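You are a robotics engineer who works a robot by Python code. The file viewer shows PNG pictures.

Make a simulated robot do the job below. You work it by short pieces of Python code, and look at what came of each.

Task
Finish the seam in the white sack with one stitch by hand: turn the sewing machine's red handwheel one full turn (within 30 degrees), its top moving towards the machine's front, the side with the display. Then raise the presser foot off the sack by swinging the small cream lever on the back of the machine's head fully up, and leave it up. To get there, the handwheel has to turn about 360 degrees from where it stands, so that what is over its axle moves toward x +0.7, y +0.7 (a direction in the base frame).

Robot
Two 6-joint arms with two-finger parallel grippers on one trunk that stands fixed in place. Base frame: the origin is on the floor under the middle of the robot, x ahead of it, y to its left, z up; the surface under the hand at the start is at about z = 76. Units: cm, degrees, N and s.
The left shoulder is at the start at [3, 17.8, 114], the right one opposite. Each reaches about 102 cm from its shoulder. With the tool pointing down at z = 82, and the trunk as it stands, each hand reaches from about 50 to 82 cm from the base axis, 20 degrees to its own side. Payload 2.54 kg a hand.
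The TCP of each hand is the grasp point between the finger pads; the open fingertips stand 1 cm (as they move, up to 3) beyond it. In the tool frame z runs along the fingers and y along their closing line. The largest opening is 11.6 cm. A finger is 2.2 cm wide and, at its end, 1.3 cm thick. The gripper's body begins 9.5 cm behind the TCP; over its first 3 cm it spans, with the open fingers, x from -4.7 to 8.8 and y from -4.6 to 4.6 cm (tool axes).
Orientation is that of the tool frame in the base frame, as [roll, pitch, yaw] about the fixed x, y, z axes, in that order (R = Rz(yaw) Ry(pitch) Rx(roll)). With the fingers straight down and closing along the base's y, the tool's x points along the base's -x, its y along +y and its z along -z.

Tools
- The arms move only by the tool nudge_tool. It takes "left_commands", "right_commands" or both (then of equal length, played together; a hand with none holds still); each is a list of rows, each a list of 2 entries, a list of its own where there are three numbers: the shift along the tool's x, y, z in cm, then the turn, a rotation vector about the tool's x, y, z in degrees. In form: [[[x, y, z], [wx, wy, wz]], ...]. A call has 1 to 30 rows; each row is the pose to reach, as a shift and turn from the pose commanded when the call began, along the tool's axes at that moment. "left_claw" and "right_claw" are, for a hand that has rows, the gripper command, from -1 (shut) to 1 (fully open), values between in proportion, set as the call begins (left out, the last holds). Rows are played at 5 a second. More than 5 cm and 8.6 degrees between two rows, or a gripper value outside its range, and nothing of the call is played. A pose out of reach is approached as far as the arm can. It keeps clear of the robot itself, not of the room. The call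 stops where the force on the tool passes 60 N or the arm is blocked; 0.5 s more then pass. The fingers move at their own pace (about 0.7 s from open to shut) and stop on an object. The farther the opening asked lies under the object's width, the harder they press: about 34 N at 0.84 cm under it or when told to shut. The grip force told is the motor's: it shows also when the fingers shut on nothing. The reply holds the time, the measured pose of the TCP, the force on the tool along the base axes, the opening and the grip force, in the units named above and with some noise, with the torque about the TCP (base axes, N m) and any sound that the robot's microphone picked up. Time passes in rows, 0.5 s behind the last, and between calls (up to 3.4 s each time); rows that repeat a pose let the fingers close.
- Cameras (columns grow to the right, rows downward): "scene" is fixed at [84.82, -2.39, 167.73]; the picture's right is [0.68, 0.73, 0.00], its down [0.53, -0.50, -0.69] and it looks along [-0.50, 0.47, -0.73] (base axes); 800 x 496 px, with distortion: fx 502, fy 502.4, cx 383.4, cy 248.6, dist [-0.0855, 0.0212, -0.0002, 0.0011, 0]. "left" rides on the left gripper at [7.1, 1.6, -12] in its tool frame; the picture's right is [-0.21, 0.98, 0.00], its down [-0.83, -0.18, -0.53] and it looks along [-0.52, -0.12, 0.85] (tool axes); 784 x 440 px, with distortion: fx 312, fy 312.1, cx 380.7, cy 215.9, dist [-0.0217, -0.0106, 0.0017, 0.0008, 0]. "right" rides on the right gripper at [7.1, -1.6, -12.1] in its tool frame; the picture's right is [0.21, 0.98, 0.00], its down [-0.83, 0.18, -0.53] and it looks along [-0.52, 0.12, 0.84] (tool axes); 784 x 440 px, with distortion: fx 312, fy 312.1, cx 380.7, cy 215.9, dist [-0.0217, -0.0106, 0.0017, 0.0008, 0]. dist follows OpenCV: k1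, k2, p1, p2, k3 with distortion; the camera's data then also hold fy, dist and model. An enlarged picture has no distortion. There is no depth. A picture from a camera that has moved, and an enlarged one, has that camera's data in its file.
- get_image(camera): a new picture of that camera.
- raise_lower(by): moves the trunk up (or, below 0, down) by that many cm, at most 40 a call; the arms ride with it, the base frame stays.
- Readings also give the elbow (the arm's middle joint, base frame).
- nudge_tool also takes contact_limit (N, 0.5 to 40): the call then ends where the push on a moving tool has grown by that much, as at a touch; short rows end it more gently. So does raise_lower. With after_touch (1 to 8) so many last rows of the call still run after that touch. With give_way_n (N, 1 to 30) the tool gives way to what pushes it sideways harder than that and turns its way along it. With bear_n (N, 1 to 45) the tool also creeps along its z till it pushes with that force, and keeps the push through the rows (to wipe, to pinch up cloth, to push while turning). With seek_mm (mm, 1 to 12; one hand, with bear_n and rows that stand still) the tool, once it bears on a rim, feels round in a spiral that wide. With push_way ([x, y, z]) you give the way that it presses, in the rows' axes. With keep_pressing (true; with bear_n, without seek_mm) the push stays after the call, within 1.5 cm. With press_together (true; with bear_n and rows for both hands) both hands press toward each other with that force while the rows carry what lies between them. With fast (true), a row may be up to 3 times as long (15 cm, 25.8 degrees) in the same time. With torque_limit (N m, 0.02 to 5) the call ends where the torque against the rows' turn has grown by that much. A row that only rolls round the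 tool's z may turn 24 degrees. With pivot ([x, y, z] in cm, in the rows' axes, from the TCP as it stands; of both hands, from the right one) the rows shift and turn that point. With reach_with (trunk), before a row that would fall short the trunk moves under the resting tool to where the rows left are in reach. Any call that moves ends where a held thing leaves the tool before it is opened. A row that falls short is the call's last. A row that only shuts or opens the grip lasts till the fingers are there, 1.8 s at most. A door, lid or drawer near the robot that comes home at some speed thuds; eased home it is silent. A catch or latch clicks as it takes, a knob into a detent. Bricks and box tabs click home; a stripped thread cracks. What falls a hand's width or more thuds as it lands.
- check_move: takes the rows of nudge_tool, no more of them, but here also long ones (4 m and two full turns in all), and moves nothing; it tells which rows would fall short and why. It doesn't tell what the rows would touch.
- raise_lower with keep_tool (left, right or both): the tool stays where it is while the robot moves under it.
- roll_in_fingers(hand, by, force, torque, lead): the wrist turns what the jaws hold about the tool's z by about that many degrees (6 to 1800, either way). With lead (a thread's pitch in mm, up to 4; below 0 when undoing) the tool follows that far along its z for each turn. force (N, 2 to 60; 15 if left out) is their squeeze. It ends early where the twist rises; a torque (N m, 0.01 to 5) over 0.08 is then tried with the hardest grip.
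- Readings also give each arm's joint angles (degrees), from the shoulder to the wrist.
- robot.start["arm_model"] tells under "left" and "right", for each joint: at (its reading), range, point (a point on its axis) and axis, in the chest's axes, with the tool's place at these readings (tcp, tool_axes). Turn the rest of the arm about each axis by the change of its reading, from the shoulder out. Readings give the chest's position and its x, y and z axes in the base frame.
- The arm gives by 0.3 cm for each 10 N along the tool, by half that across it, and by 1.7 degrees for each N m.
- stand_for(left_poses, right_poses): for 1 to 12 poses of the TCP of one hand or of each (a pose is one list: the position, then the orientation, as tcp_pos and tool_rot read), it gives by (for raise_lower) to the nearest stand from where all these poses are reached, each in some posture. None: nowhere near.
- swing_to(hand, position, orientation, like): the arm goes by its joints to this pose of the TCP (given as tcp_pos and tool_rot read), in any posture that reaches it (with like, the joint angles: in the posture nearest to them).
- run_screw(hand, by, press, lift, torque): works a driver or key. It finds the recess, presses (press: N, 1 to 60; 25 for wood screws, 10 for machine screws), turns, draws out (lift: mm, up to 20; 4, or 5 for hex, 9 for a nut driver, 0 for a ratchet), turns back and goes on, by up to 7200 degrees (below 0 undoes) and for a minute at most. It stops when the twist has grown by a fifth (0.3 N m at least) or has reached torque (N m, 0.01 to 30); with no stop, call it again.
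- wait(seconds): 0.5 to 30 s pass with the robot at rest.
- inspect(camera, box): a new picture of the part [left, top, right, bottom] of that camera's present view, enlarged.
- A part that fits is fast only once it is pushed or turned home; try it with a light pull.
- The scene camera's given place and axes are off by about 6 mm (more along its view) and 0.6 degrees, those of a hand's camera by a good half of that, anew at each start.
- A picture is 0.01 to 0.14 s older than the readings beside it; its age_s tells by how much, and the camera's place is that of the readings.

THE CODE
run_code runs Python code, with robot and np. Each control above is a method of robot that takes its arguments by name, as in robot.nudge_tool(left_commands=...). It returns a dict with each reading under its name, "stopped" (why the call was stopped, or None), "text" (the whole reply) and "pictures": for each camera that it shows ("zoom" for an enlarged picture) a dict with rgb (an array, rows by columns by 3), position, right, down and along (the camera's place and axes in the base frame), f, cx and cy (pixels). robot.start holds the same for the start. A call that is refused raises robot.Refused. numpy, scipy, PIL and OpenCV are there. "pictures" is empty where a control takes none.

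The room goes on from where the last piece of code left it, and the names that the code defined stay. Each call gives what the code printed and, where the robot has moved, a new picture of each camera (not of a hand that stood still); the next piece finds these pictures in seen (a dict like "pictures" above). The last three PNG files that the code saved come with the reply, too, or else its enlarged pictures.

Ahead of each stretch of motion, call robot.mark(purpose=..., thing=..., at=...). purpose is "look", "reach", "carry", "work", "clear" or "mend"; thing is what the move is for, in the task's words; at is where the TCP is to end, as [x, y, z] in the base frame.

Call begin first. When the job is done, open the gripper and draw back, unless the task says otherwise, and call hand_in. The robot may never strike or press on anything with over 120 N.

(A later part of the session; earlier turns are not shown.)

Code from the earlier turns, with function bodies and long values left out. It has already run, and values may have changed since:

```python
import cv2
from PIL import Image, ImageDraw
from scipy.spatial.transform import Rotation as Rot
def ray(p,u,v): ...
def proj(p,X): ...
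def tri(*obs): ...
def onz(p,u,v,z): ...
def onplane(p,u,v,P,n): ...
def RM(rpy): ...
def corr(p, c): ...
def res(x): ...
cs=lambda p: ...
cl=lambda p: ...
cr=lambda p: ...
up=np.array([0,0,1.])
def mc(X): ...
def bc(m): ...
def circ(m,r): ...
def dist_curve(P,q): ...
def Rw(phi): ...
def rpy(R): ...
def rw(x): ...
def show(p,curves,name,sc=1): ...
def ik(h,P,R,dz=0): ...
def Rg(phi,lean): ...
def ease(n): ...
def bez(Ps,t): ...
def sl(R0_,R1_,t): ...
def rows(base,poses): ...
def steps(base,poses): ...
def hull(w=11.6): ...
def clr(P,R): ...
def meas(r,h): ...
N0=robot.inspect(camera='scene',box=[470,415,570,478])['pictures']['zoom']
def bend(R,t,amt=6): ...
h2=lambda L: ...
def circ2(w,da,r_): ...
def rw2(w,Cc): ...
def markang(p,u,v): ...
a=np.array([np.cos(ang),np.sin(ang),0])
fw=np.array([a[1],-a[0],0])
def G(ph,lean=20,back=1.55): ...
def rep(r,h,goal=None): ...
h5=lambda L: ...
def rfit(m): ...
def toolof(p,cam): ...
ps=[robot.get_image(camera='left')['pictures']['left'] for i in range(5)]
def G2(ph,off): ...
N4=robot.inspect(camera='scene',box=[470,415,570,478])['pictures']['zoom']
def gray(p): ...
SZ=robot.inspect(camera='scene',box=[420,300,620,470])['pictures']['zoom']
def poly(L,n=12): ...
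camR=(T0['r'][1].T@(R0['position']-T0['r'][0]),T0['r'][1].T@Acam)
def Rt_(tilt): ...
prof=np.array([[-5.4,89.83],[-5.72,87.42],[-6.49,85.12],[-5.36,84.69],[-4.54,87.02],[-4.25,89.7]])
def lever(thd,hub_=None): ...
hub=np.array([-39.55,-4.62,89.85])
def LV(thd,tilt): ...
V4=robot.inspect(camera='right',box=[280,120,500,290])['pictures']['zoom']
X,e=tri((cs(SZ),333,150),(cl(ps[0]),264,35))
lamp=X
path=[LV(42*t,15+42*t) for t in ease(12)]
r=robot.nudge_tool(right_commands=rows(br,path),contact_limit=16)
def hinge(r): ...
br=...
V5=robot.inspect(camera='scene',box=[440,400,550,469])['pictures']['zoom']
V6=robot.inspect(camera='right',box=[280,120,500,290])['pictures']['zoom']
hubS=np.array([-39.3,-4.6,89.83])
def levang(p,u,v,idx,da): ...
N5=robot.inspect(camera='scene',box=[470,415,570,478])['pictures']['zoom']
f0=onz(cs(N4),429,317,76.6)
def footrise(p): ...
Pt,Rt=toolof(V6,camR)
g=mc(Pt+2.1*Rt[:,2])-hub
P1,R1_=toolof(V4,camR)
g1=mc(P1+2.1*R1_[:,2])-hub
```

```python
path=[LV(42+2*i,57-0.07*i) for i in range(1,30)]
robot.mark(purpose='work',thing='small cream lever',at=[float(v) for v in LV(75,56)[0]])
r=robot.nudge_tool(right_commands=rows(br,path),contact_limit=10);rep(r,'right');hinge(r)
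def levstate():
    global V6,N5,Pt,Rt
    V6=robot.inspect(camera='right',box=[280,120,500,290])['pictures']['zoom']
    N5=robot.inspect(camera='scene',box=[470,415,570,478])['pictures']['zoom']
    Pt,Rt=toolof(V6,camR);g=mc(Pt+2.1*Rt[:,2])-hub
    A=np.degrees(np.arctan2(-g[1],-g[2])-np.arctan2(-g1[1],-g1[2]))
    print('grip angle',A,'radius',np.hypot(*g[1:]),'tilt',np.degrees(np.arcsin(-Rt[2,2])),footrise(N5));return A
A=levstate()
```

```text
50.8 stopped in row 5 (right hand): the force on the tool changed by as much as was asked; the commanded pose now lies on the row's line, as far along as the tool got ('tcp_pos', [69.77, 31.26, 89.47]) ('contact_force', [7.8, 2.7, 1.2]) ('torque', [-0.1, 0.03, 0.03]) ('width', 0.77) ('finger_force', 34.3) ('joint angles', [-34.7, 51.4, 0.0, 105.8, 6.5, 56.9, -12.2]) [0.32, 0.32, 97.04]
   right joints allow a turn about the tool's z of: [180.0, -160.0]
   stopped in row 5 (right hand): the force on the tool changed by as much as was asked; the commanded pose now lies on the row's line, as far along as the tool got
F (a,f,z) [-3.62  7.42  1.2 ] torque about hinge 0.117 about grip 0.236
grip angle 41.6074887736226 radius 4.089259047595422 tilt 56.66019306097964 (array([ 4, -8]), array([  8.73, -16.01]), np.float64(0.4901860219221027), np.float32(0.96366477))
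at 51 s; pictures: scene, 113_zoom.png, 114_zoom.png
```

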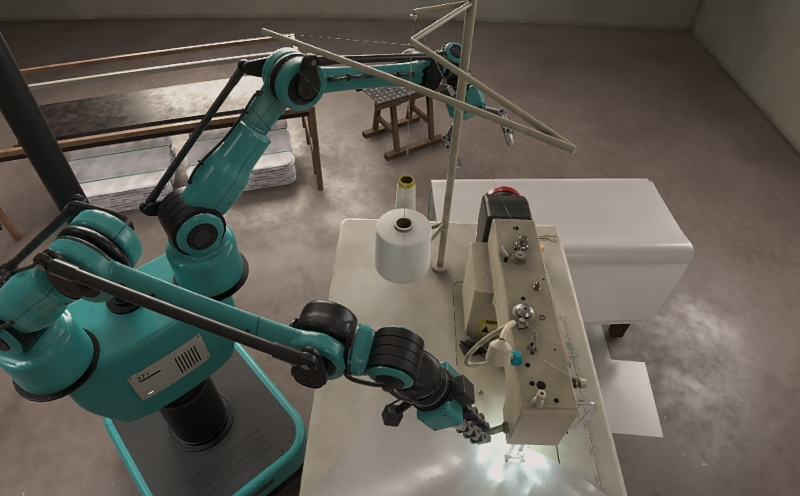

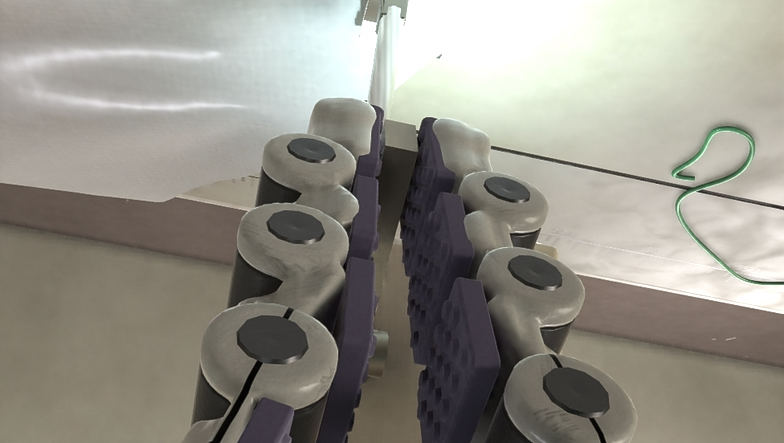

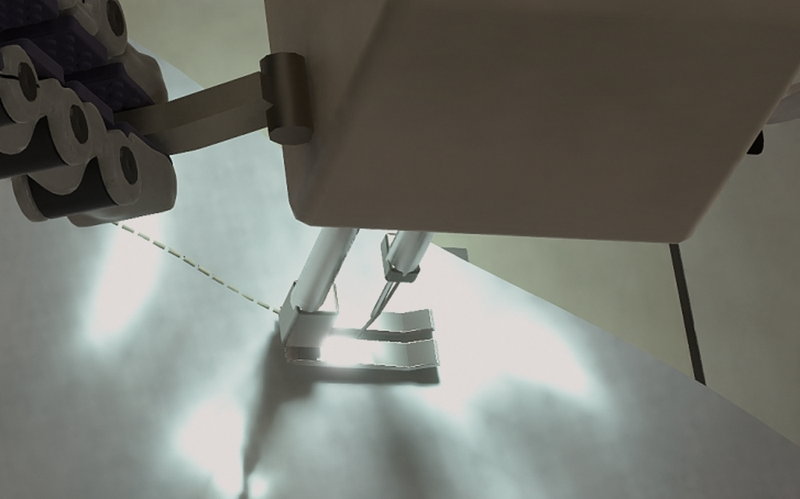

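```python
def arc(Pb_,Rb_,psi0,rad,dth,dtilt,relief=0,da=0):
    e=lambda p:-np.sin(np.radians(p))*fw-np.cos(np.radians(p))*up
    g=Pb_+2.1*Rb_[:,2]-rad*e(psi0)+(rad-relief)*e(psi0+dth)+da*a
    R=Rot.from_rotvec(np.radians(dtilt)*a).as_matrix()@Rb_
    return g-2.1*R[:,2],R
br=(Pt,Rt)
path=[arc(Pt,Rt,54.5,4.1,2.5*i,min(3,.4*i),min(.08,.02*i),-min(.05,.01*i)) for i in range(1,15)]
print([np.degrees(np.arcsin(-p[1][2,2])).round(1) for p in path[::4]],path[-1][1].T@(lamp-path[-1][0]))
robot.mark(purpose='work',thing='small cream lever',at=[float(v) for v in path[-1][0]])
r=robot.nudge_tool(right_commands=rows(br,path),contact_limit=27);rep(r,'right',path[-1]);hinge(r)
A=levstate()
```

```text
[np.float64(57.1), np.float64(58.7), np.float64(59.7), np.float64(59.7)] [-10.33   0.28 -16.96]
54.0 None ('tcp_pos', [69.24, 30.89, 90.61]) ('contact_force', [4.9, 5.7, -22.8]) ('torque', [-0.39, 0.38, -0.04]) ('width', 0.8) ('finger_force', 33.2) ('joint angles', [-34.7, 51.4, 0.0, 101.4, 5.8, 60.6, -11.9]) [0.42, 0.47, 96.87]
   right joints allow a turn about the tool's z of: [180.0, -160.0]
 err [0.49 0.18 1.05] [-0.38  0.83 -0.11] F tool [ 4.7   0.61 23.53]
F (a,f,z) [  0.55   7.5  -22.8 ] torque about hinge -0.552 about grip 0.446
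grip angle 62.75819322189147 radius 4.170594356729265 tilt 60.501809691595874 (array([  6, -12]), array([  8.73, -16.01]), np.float64(0.7352790328831541), np.float32(0.93801373))
at 54 s; pictures: scene, right, 117_zoom.png, 118_zoom.png
```

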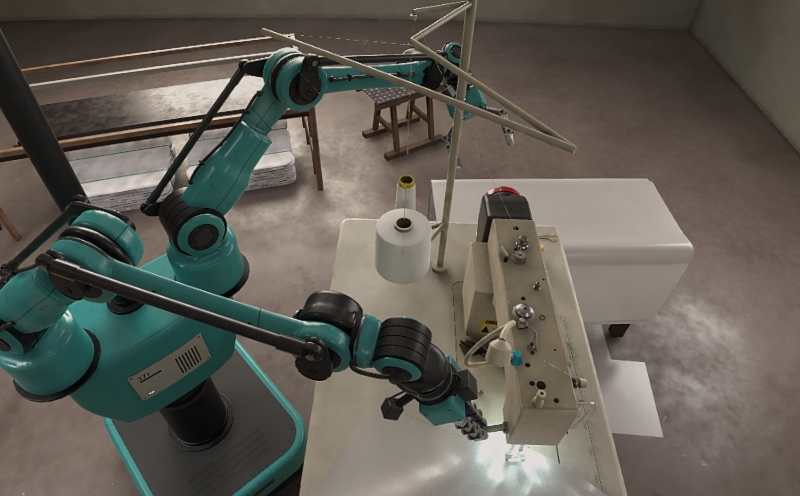

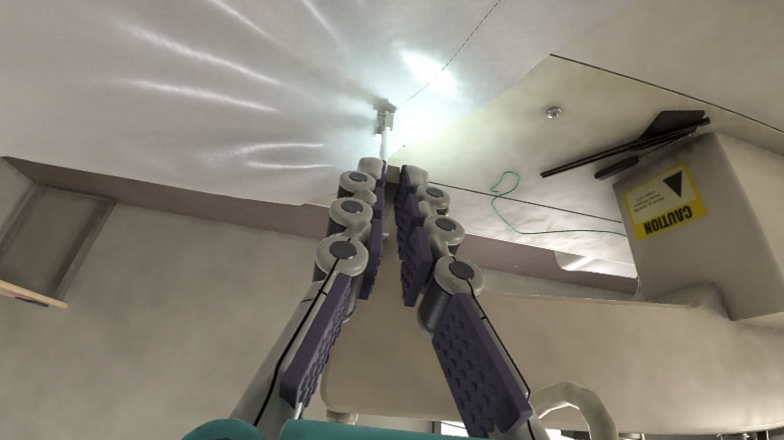

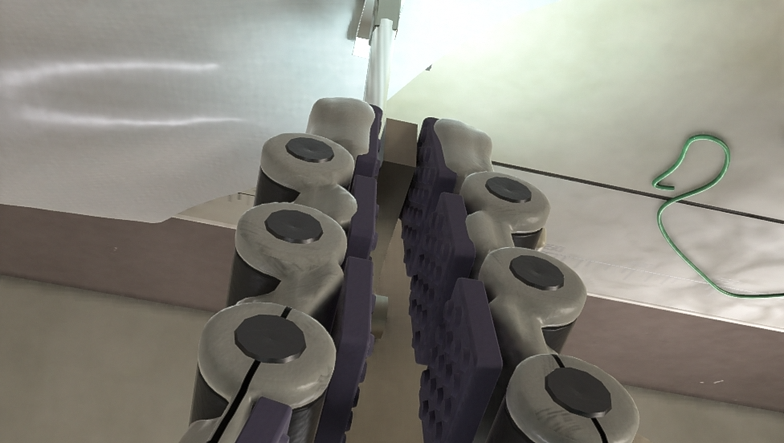

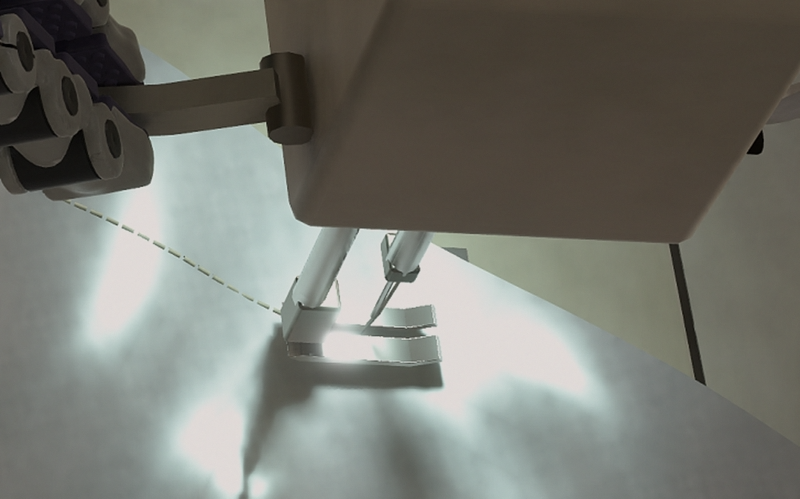

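```python
print(levang(N5,178,81,1,.3),levang(N5,190,134,4,-.3))
br=(Pt,Rt)
path=[arc(Pt,Rt,75,4.15,2.5*i,-max(0,i-6)*.3) for i in range(1,21)]
print(path[-1][1].T@(lamp-path[-1][0]))
robot.mark(purpose='work',thing='small cream lever',at=[float(v) for v in path[9][0]])
r=robot.nudge_tool(right_commands=rows(br,path),contact_limit=9);rep(r,'right');hinge(r)
A=levstate()
```

```text
(np.float64(61.12459684065604), np.float64(2.2263023530889674), np.float64(2.6575364531836594)) (np.float64(53.339497569703674), np.float64(2.31286348270308), np.float64(2.810640496399355))
[ -9.53   0.27 -14.61]
55.7 stopped in row 6 (right hand): the force on the tool changed by as much as was asked; the commanded pose now lies on the row's line, as far along as the tool got ('tcp_pos', [69.23, 30.68, 91.51]) ('contact_force', [3.4, 1.9, -6.5]) ('torque', [-0.13, 0.13, -0.02]) ('width', 0.8) ('finger_force', 33.9) ('joint angles', [-34.7, 51.2, 0.0, 100.6, 5.8, 60.6, -11.9]) [0.38, 0.37, 97.0]
   right joints allow a turn about the tool's z of: [180.0, -160.0]
   heard: click
   stopped in row 6 (right hand): the force on the tool changed by as much as was asked; the commanded pose now lies on the row's line, as far along as the tool got
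F (a,f,z) [-1.07  3.75 -6.5 ] torque about hinge -0.093 about grip 0.185
grip angle 73.90882015221761 radius 4.251999186476054 tilt 60.394196893842924 (array([  7, -15]), array([  8.73, -16.01]), np.float64(0.9059764268823423), np.float32(0.94508296))
at 56 s; pictures: scene, right, 121_zoom.png, 122_zoom.png
```

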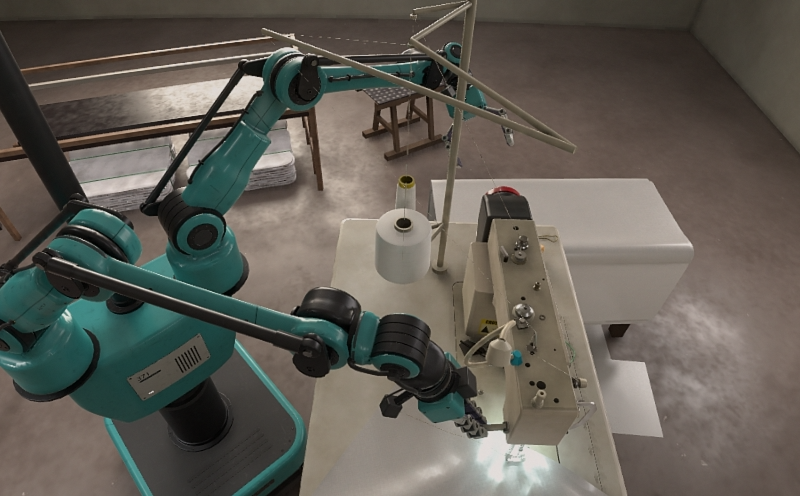

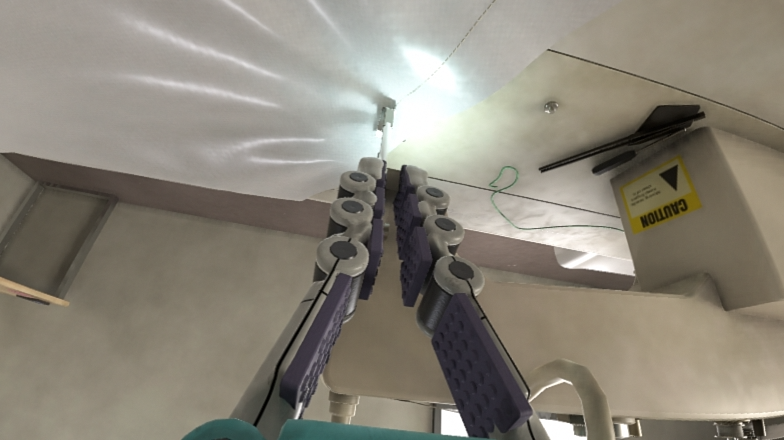

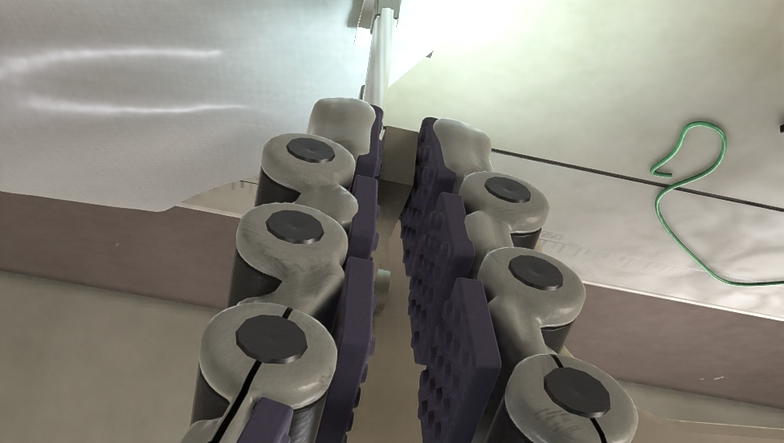

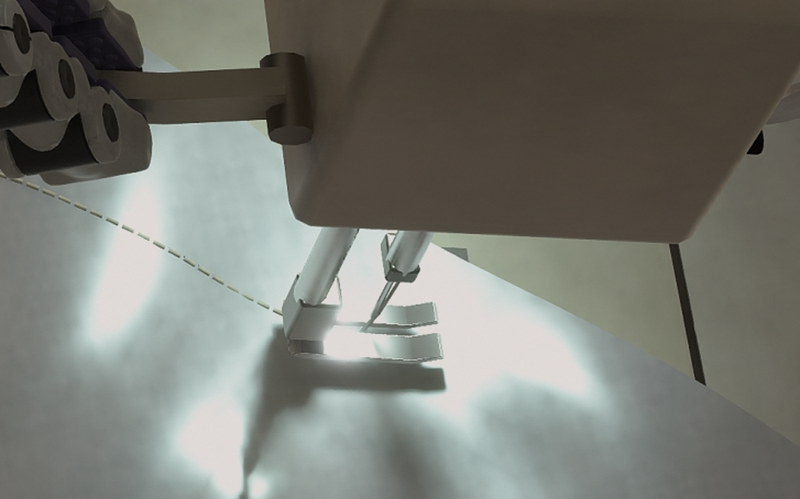

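```python
Nclick=N5;A_click=A
print(levang(N5,172,73,1,.3),levang(N5,175,99,1,-.3))
br=(Pt,Rt)
path=[arc(Pt,Rt,85,4.25,2.5*i,0) for i in range(1,13)]
# the first centimetre only loads the arm, so go along the tangent at first
path=[(Pt+0.185*i*up+fw*(-0.012*min(i,6)+0.002*max(0,i-6)**2),Rt) for i in range(1,13)]
robot.mark(purpose='work',thing='small cream lever',at=[float(v) for v in path[2][0]])
r=robot.nudge_tool(right_commands=rows(br,path),contact_limit=25);rep(r,'right');hinge(r)
A=levstate()
show(cs(N5),lever(70,hubS),'v5.png',2);show(cs(Nclick),lever(70,hubS),'v4.png',2);Image.fromarray(V6['rgb']).save('v6.png')
```

```text
(np.float64(70.44151924124888), np.float64(2.418510513485983), np.float64(2.6575364531836594)) (np.float64(72.06521948082231), np.float64(2.4335011178606236), np.float64(2.6575364531836594))
57.6 stopped in row 7 (right hand): the force on the tool changed by as much as was asked; the commanded pose now lies on the row's line, as far along as the tool got ('tcp_pos', [69.22, 30.67, 91.54]) ('contact_force', [5.7, 3.6, -6.1]) ('torque', [-0.14, 0.03, 0.01]) ('width', 0.8) ('finger_force', 33.8) ('joint angles', [-34.6, 50.9, 0.0, 100.9, 6.0, 60.3, -11.9]) [0.4, 0.39, 97.01]
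   right joints allow a turn about the tool's z of: [180.0, -160.0]
   stopped in row 7 (right hand): the force on the tool changed by as much as was asked; the commanded pose now lies on the row's line, as far along as the tool got
F (a,f,z) [-1.5   6.57 -6.1 ] torque about hinge -0.087 about grip 0.176
grip angle 74.00566769728557 radius 4.272181215570293 tilt 60.10418993906093 (array([  7, -15]), array([  8.73, -16.01]), np.float64(0.9059764268823423), np.float32(0.9451398))
at 58 s; pictures: scene, v5.png, v4.png, v6.png
```

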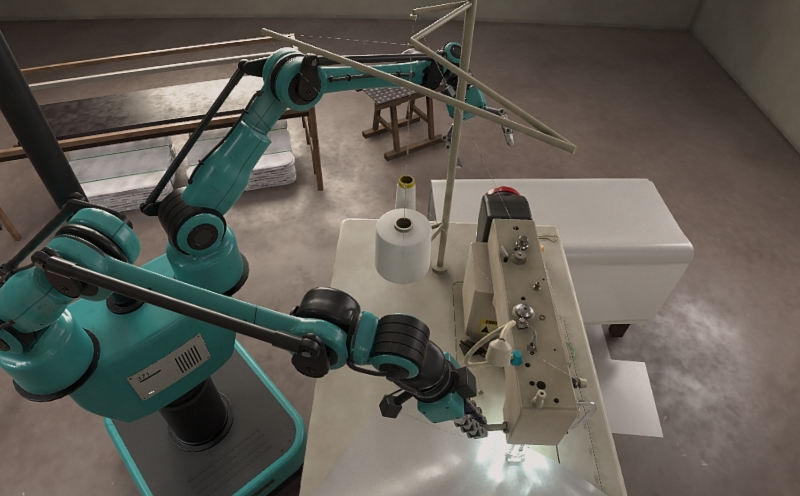

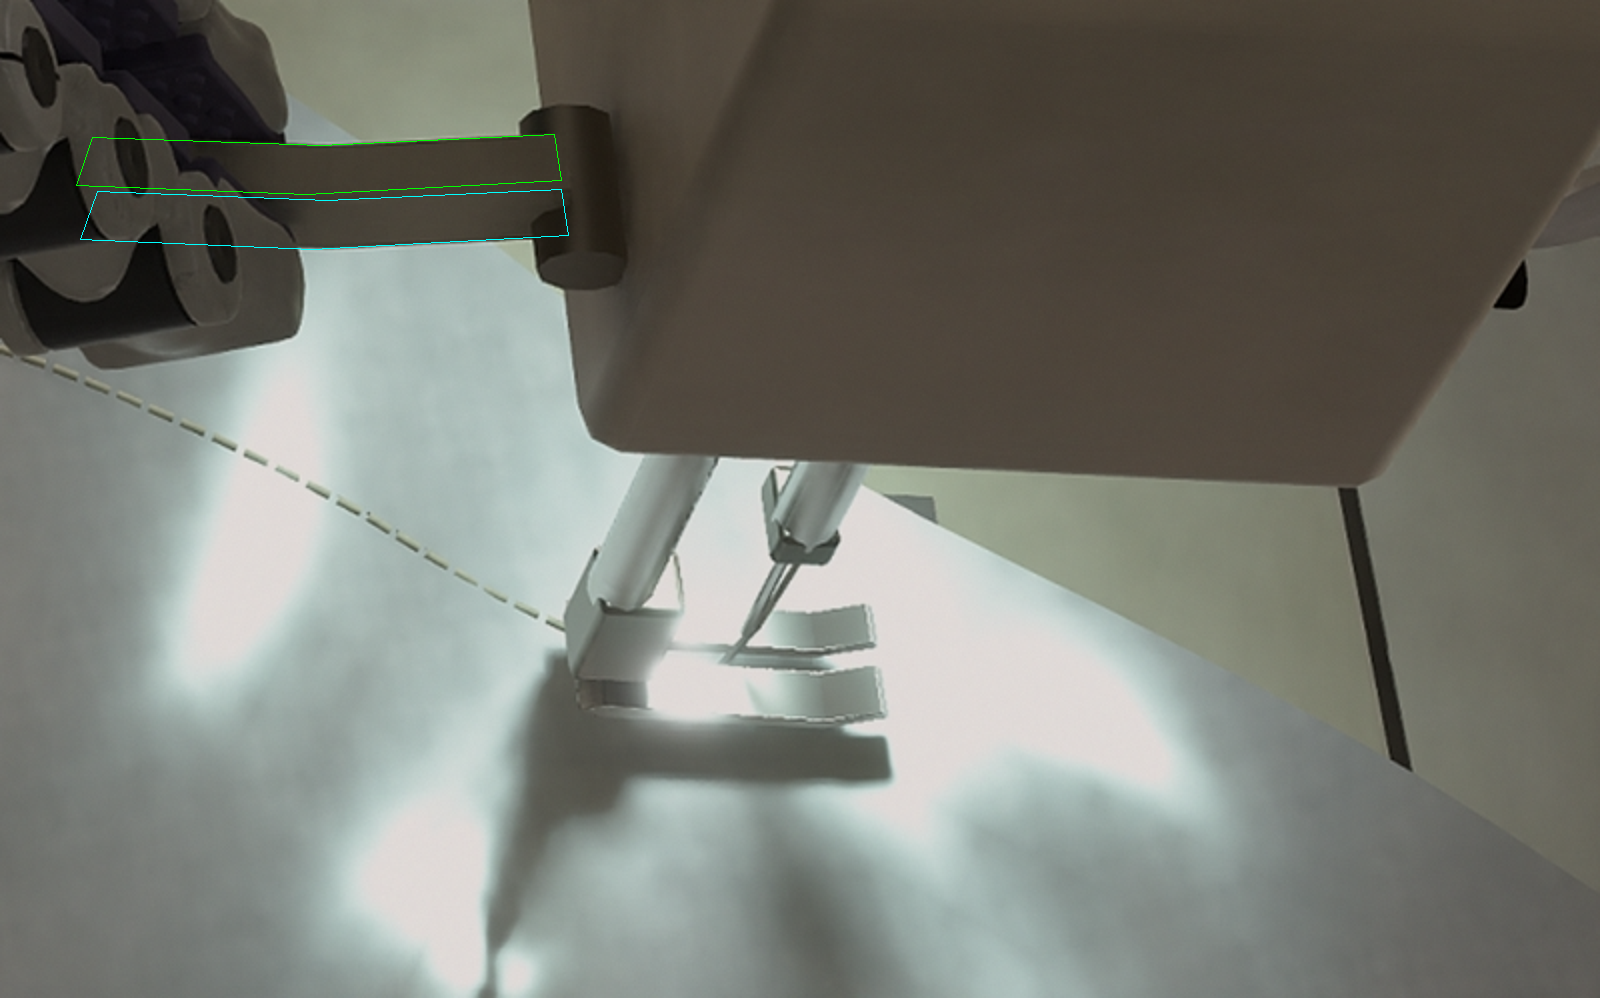

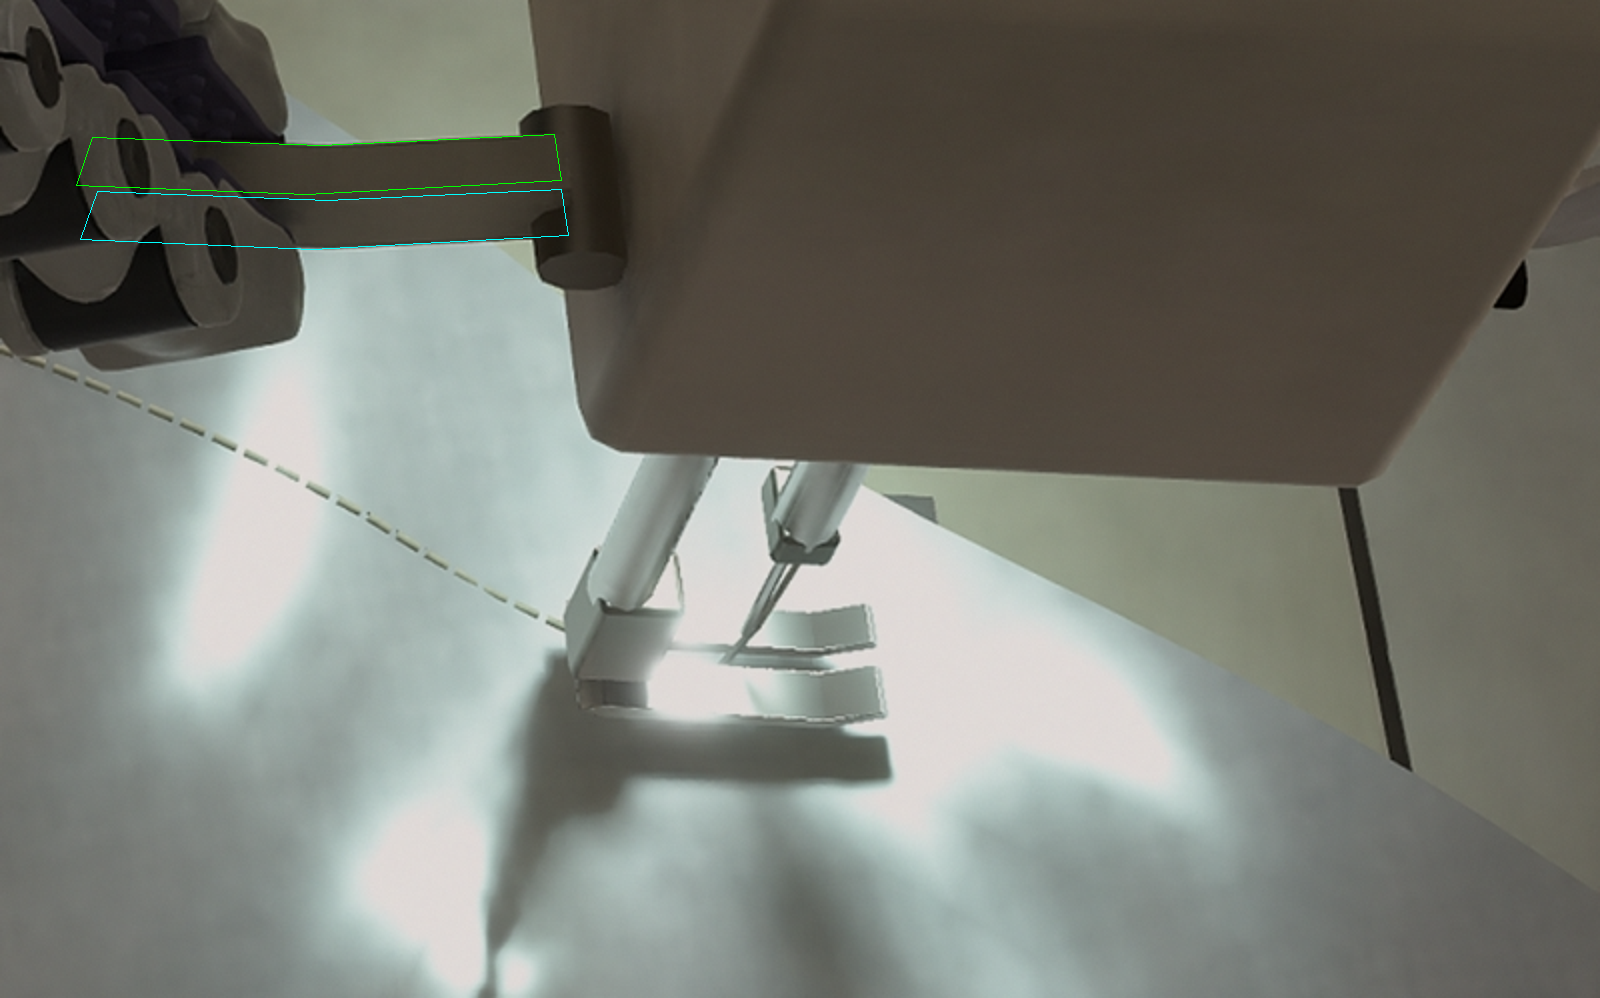

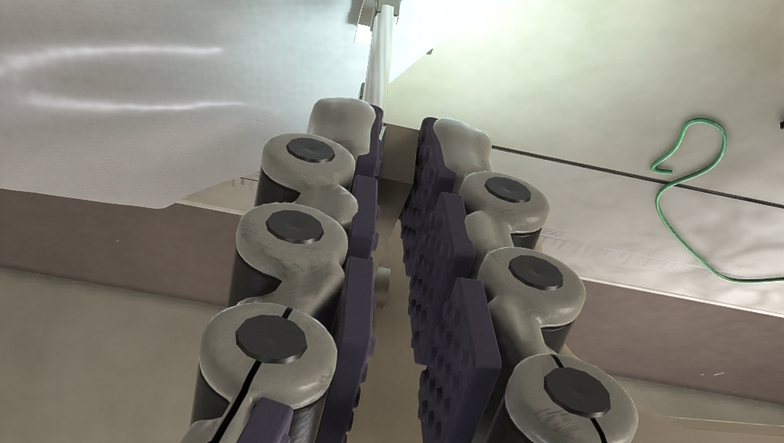

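```python
br=(Pt,Rt);Re=Rt_(52);Pe=Pt-12*fw+6*up
path=[br,br]+[(bez([Pt,Pt-3.5*fw+2.5*up,Pe],t),sl(Rt,Re,t)) for t in ease(8)]
print(steps(br,path),[ (R.T@(lamp-P)) for P,R in path[2::2]])
ck=robot.check_move(right_commands=rows(br,path))['text'];print(ck)
assert 'every row' in ck
robot.mark(purpose='clear',thing='small cream lever',at=[float(v) for v in Pe])
r=robot.nudge_tool(right_commands=rows(br,path),right_claw=2*4.5/11.6-1);rep(r,'right',path[-1])
N6=robot.inspect(camera='scene',box=[470,415,570,478])['pictures']['zoom'];print(footrise(N6))
tm=gray(N0)[250:285,378:425];m=cv2.matchTemplate(gray(N6)[230:340,340:440],tm,cv2.TM_CCOEFF_NORMED);print('needle shift',np.array(np.unravel_index(m.argmax(),m.shape))-[20,38],m.max())
show(cs(N6),lever(70,hubS),'v5.png',2)
```

```text
(np.float64(2.557338701250347), np.float64(1.2123017292788822)) [array([-10.73,   0.36, -16.61]), array([-12.82,   0.39, -13.32]), array([-15.27,   0.4 ,  -9.24]), array([-17.99,   0.41,  -4.29])]
every row is in reach
61.5 None ('tcp_pos', [60.53, 21.7, 97.51]) ('contact_force', [0.4, -1.1, 0.8]) ('torque', [0.01, -0.01, 0.02]) ('width', 4.5) ('finger_force', 0.1) ('joint angles', [-31.4, 23.8, 0.0, 112.6, 11.2, 52.5, -17.6]) [0.14, 0.27, 96.94]
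   right joints allow a turn about the tool's z of: [190.0, -150.0]
 err [ 0.37 -0.14 -0.17] [-0.2 -0.7 -0. ] F tool [-0.11 -1.06 -0.94]
(array([  7, -15]), array([  8.73, -16.01]), np.float64(0.9059764268823423), np.float32(0.9450272))
needle shift [0 0] 0.98935986
at 61 s; pictures: scene, right, v5.png
```

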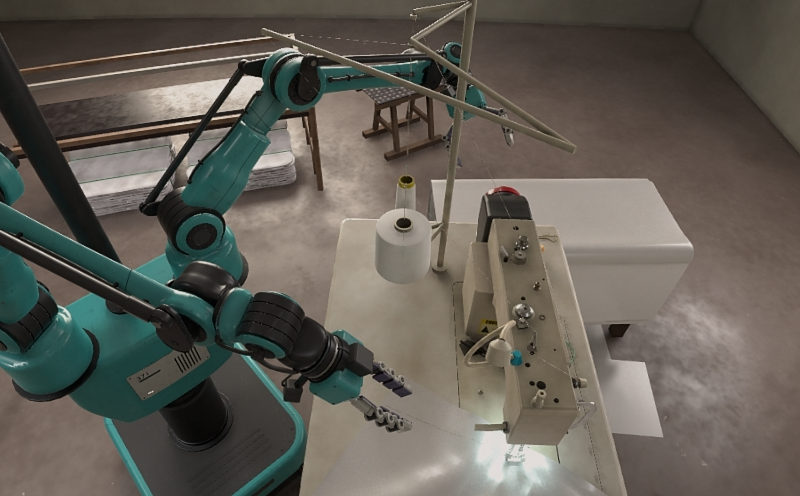

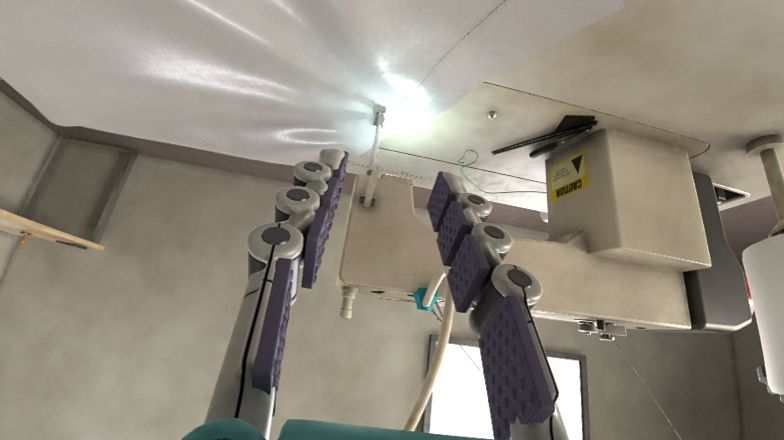

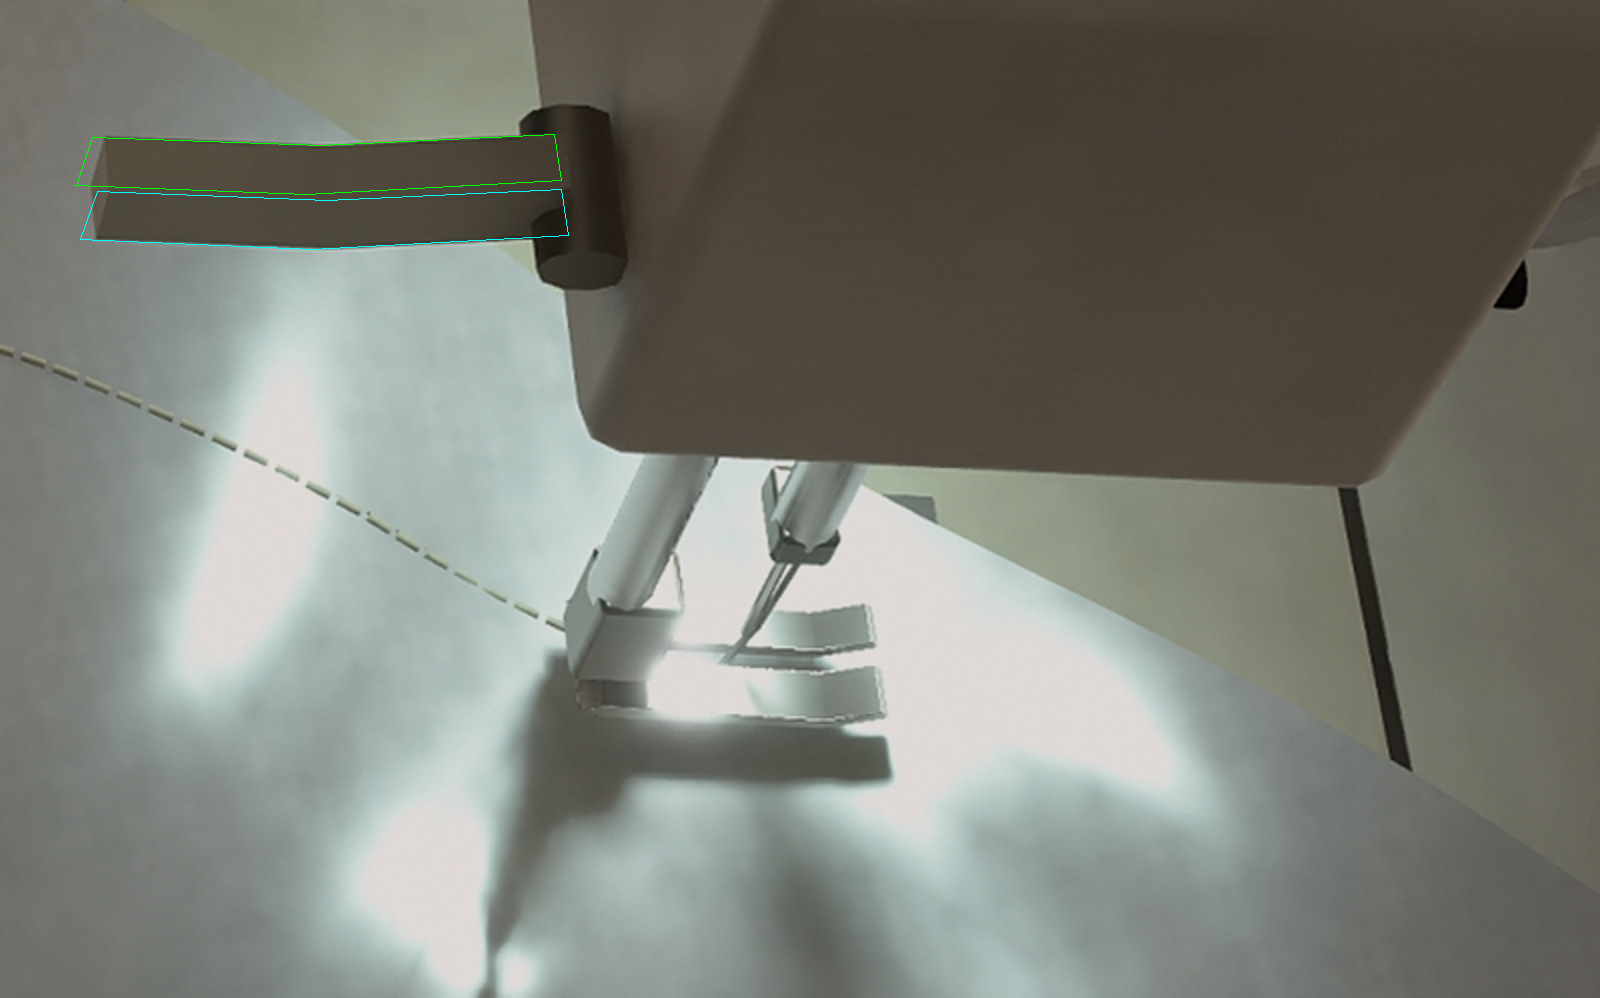

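Request:
hand_in()

```text
Handed in.
```

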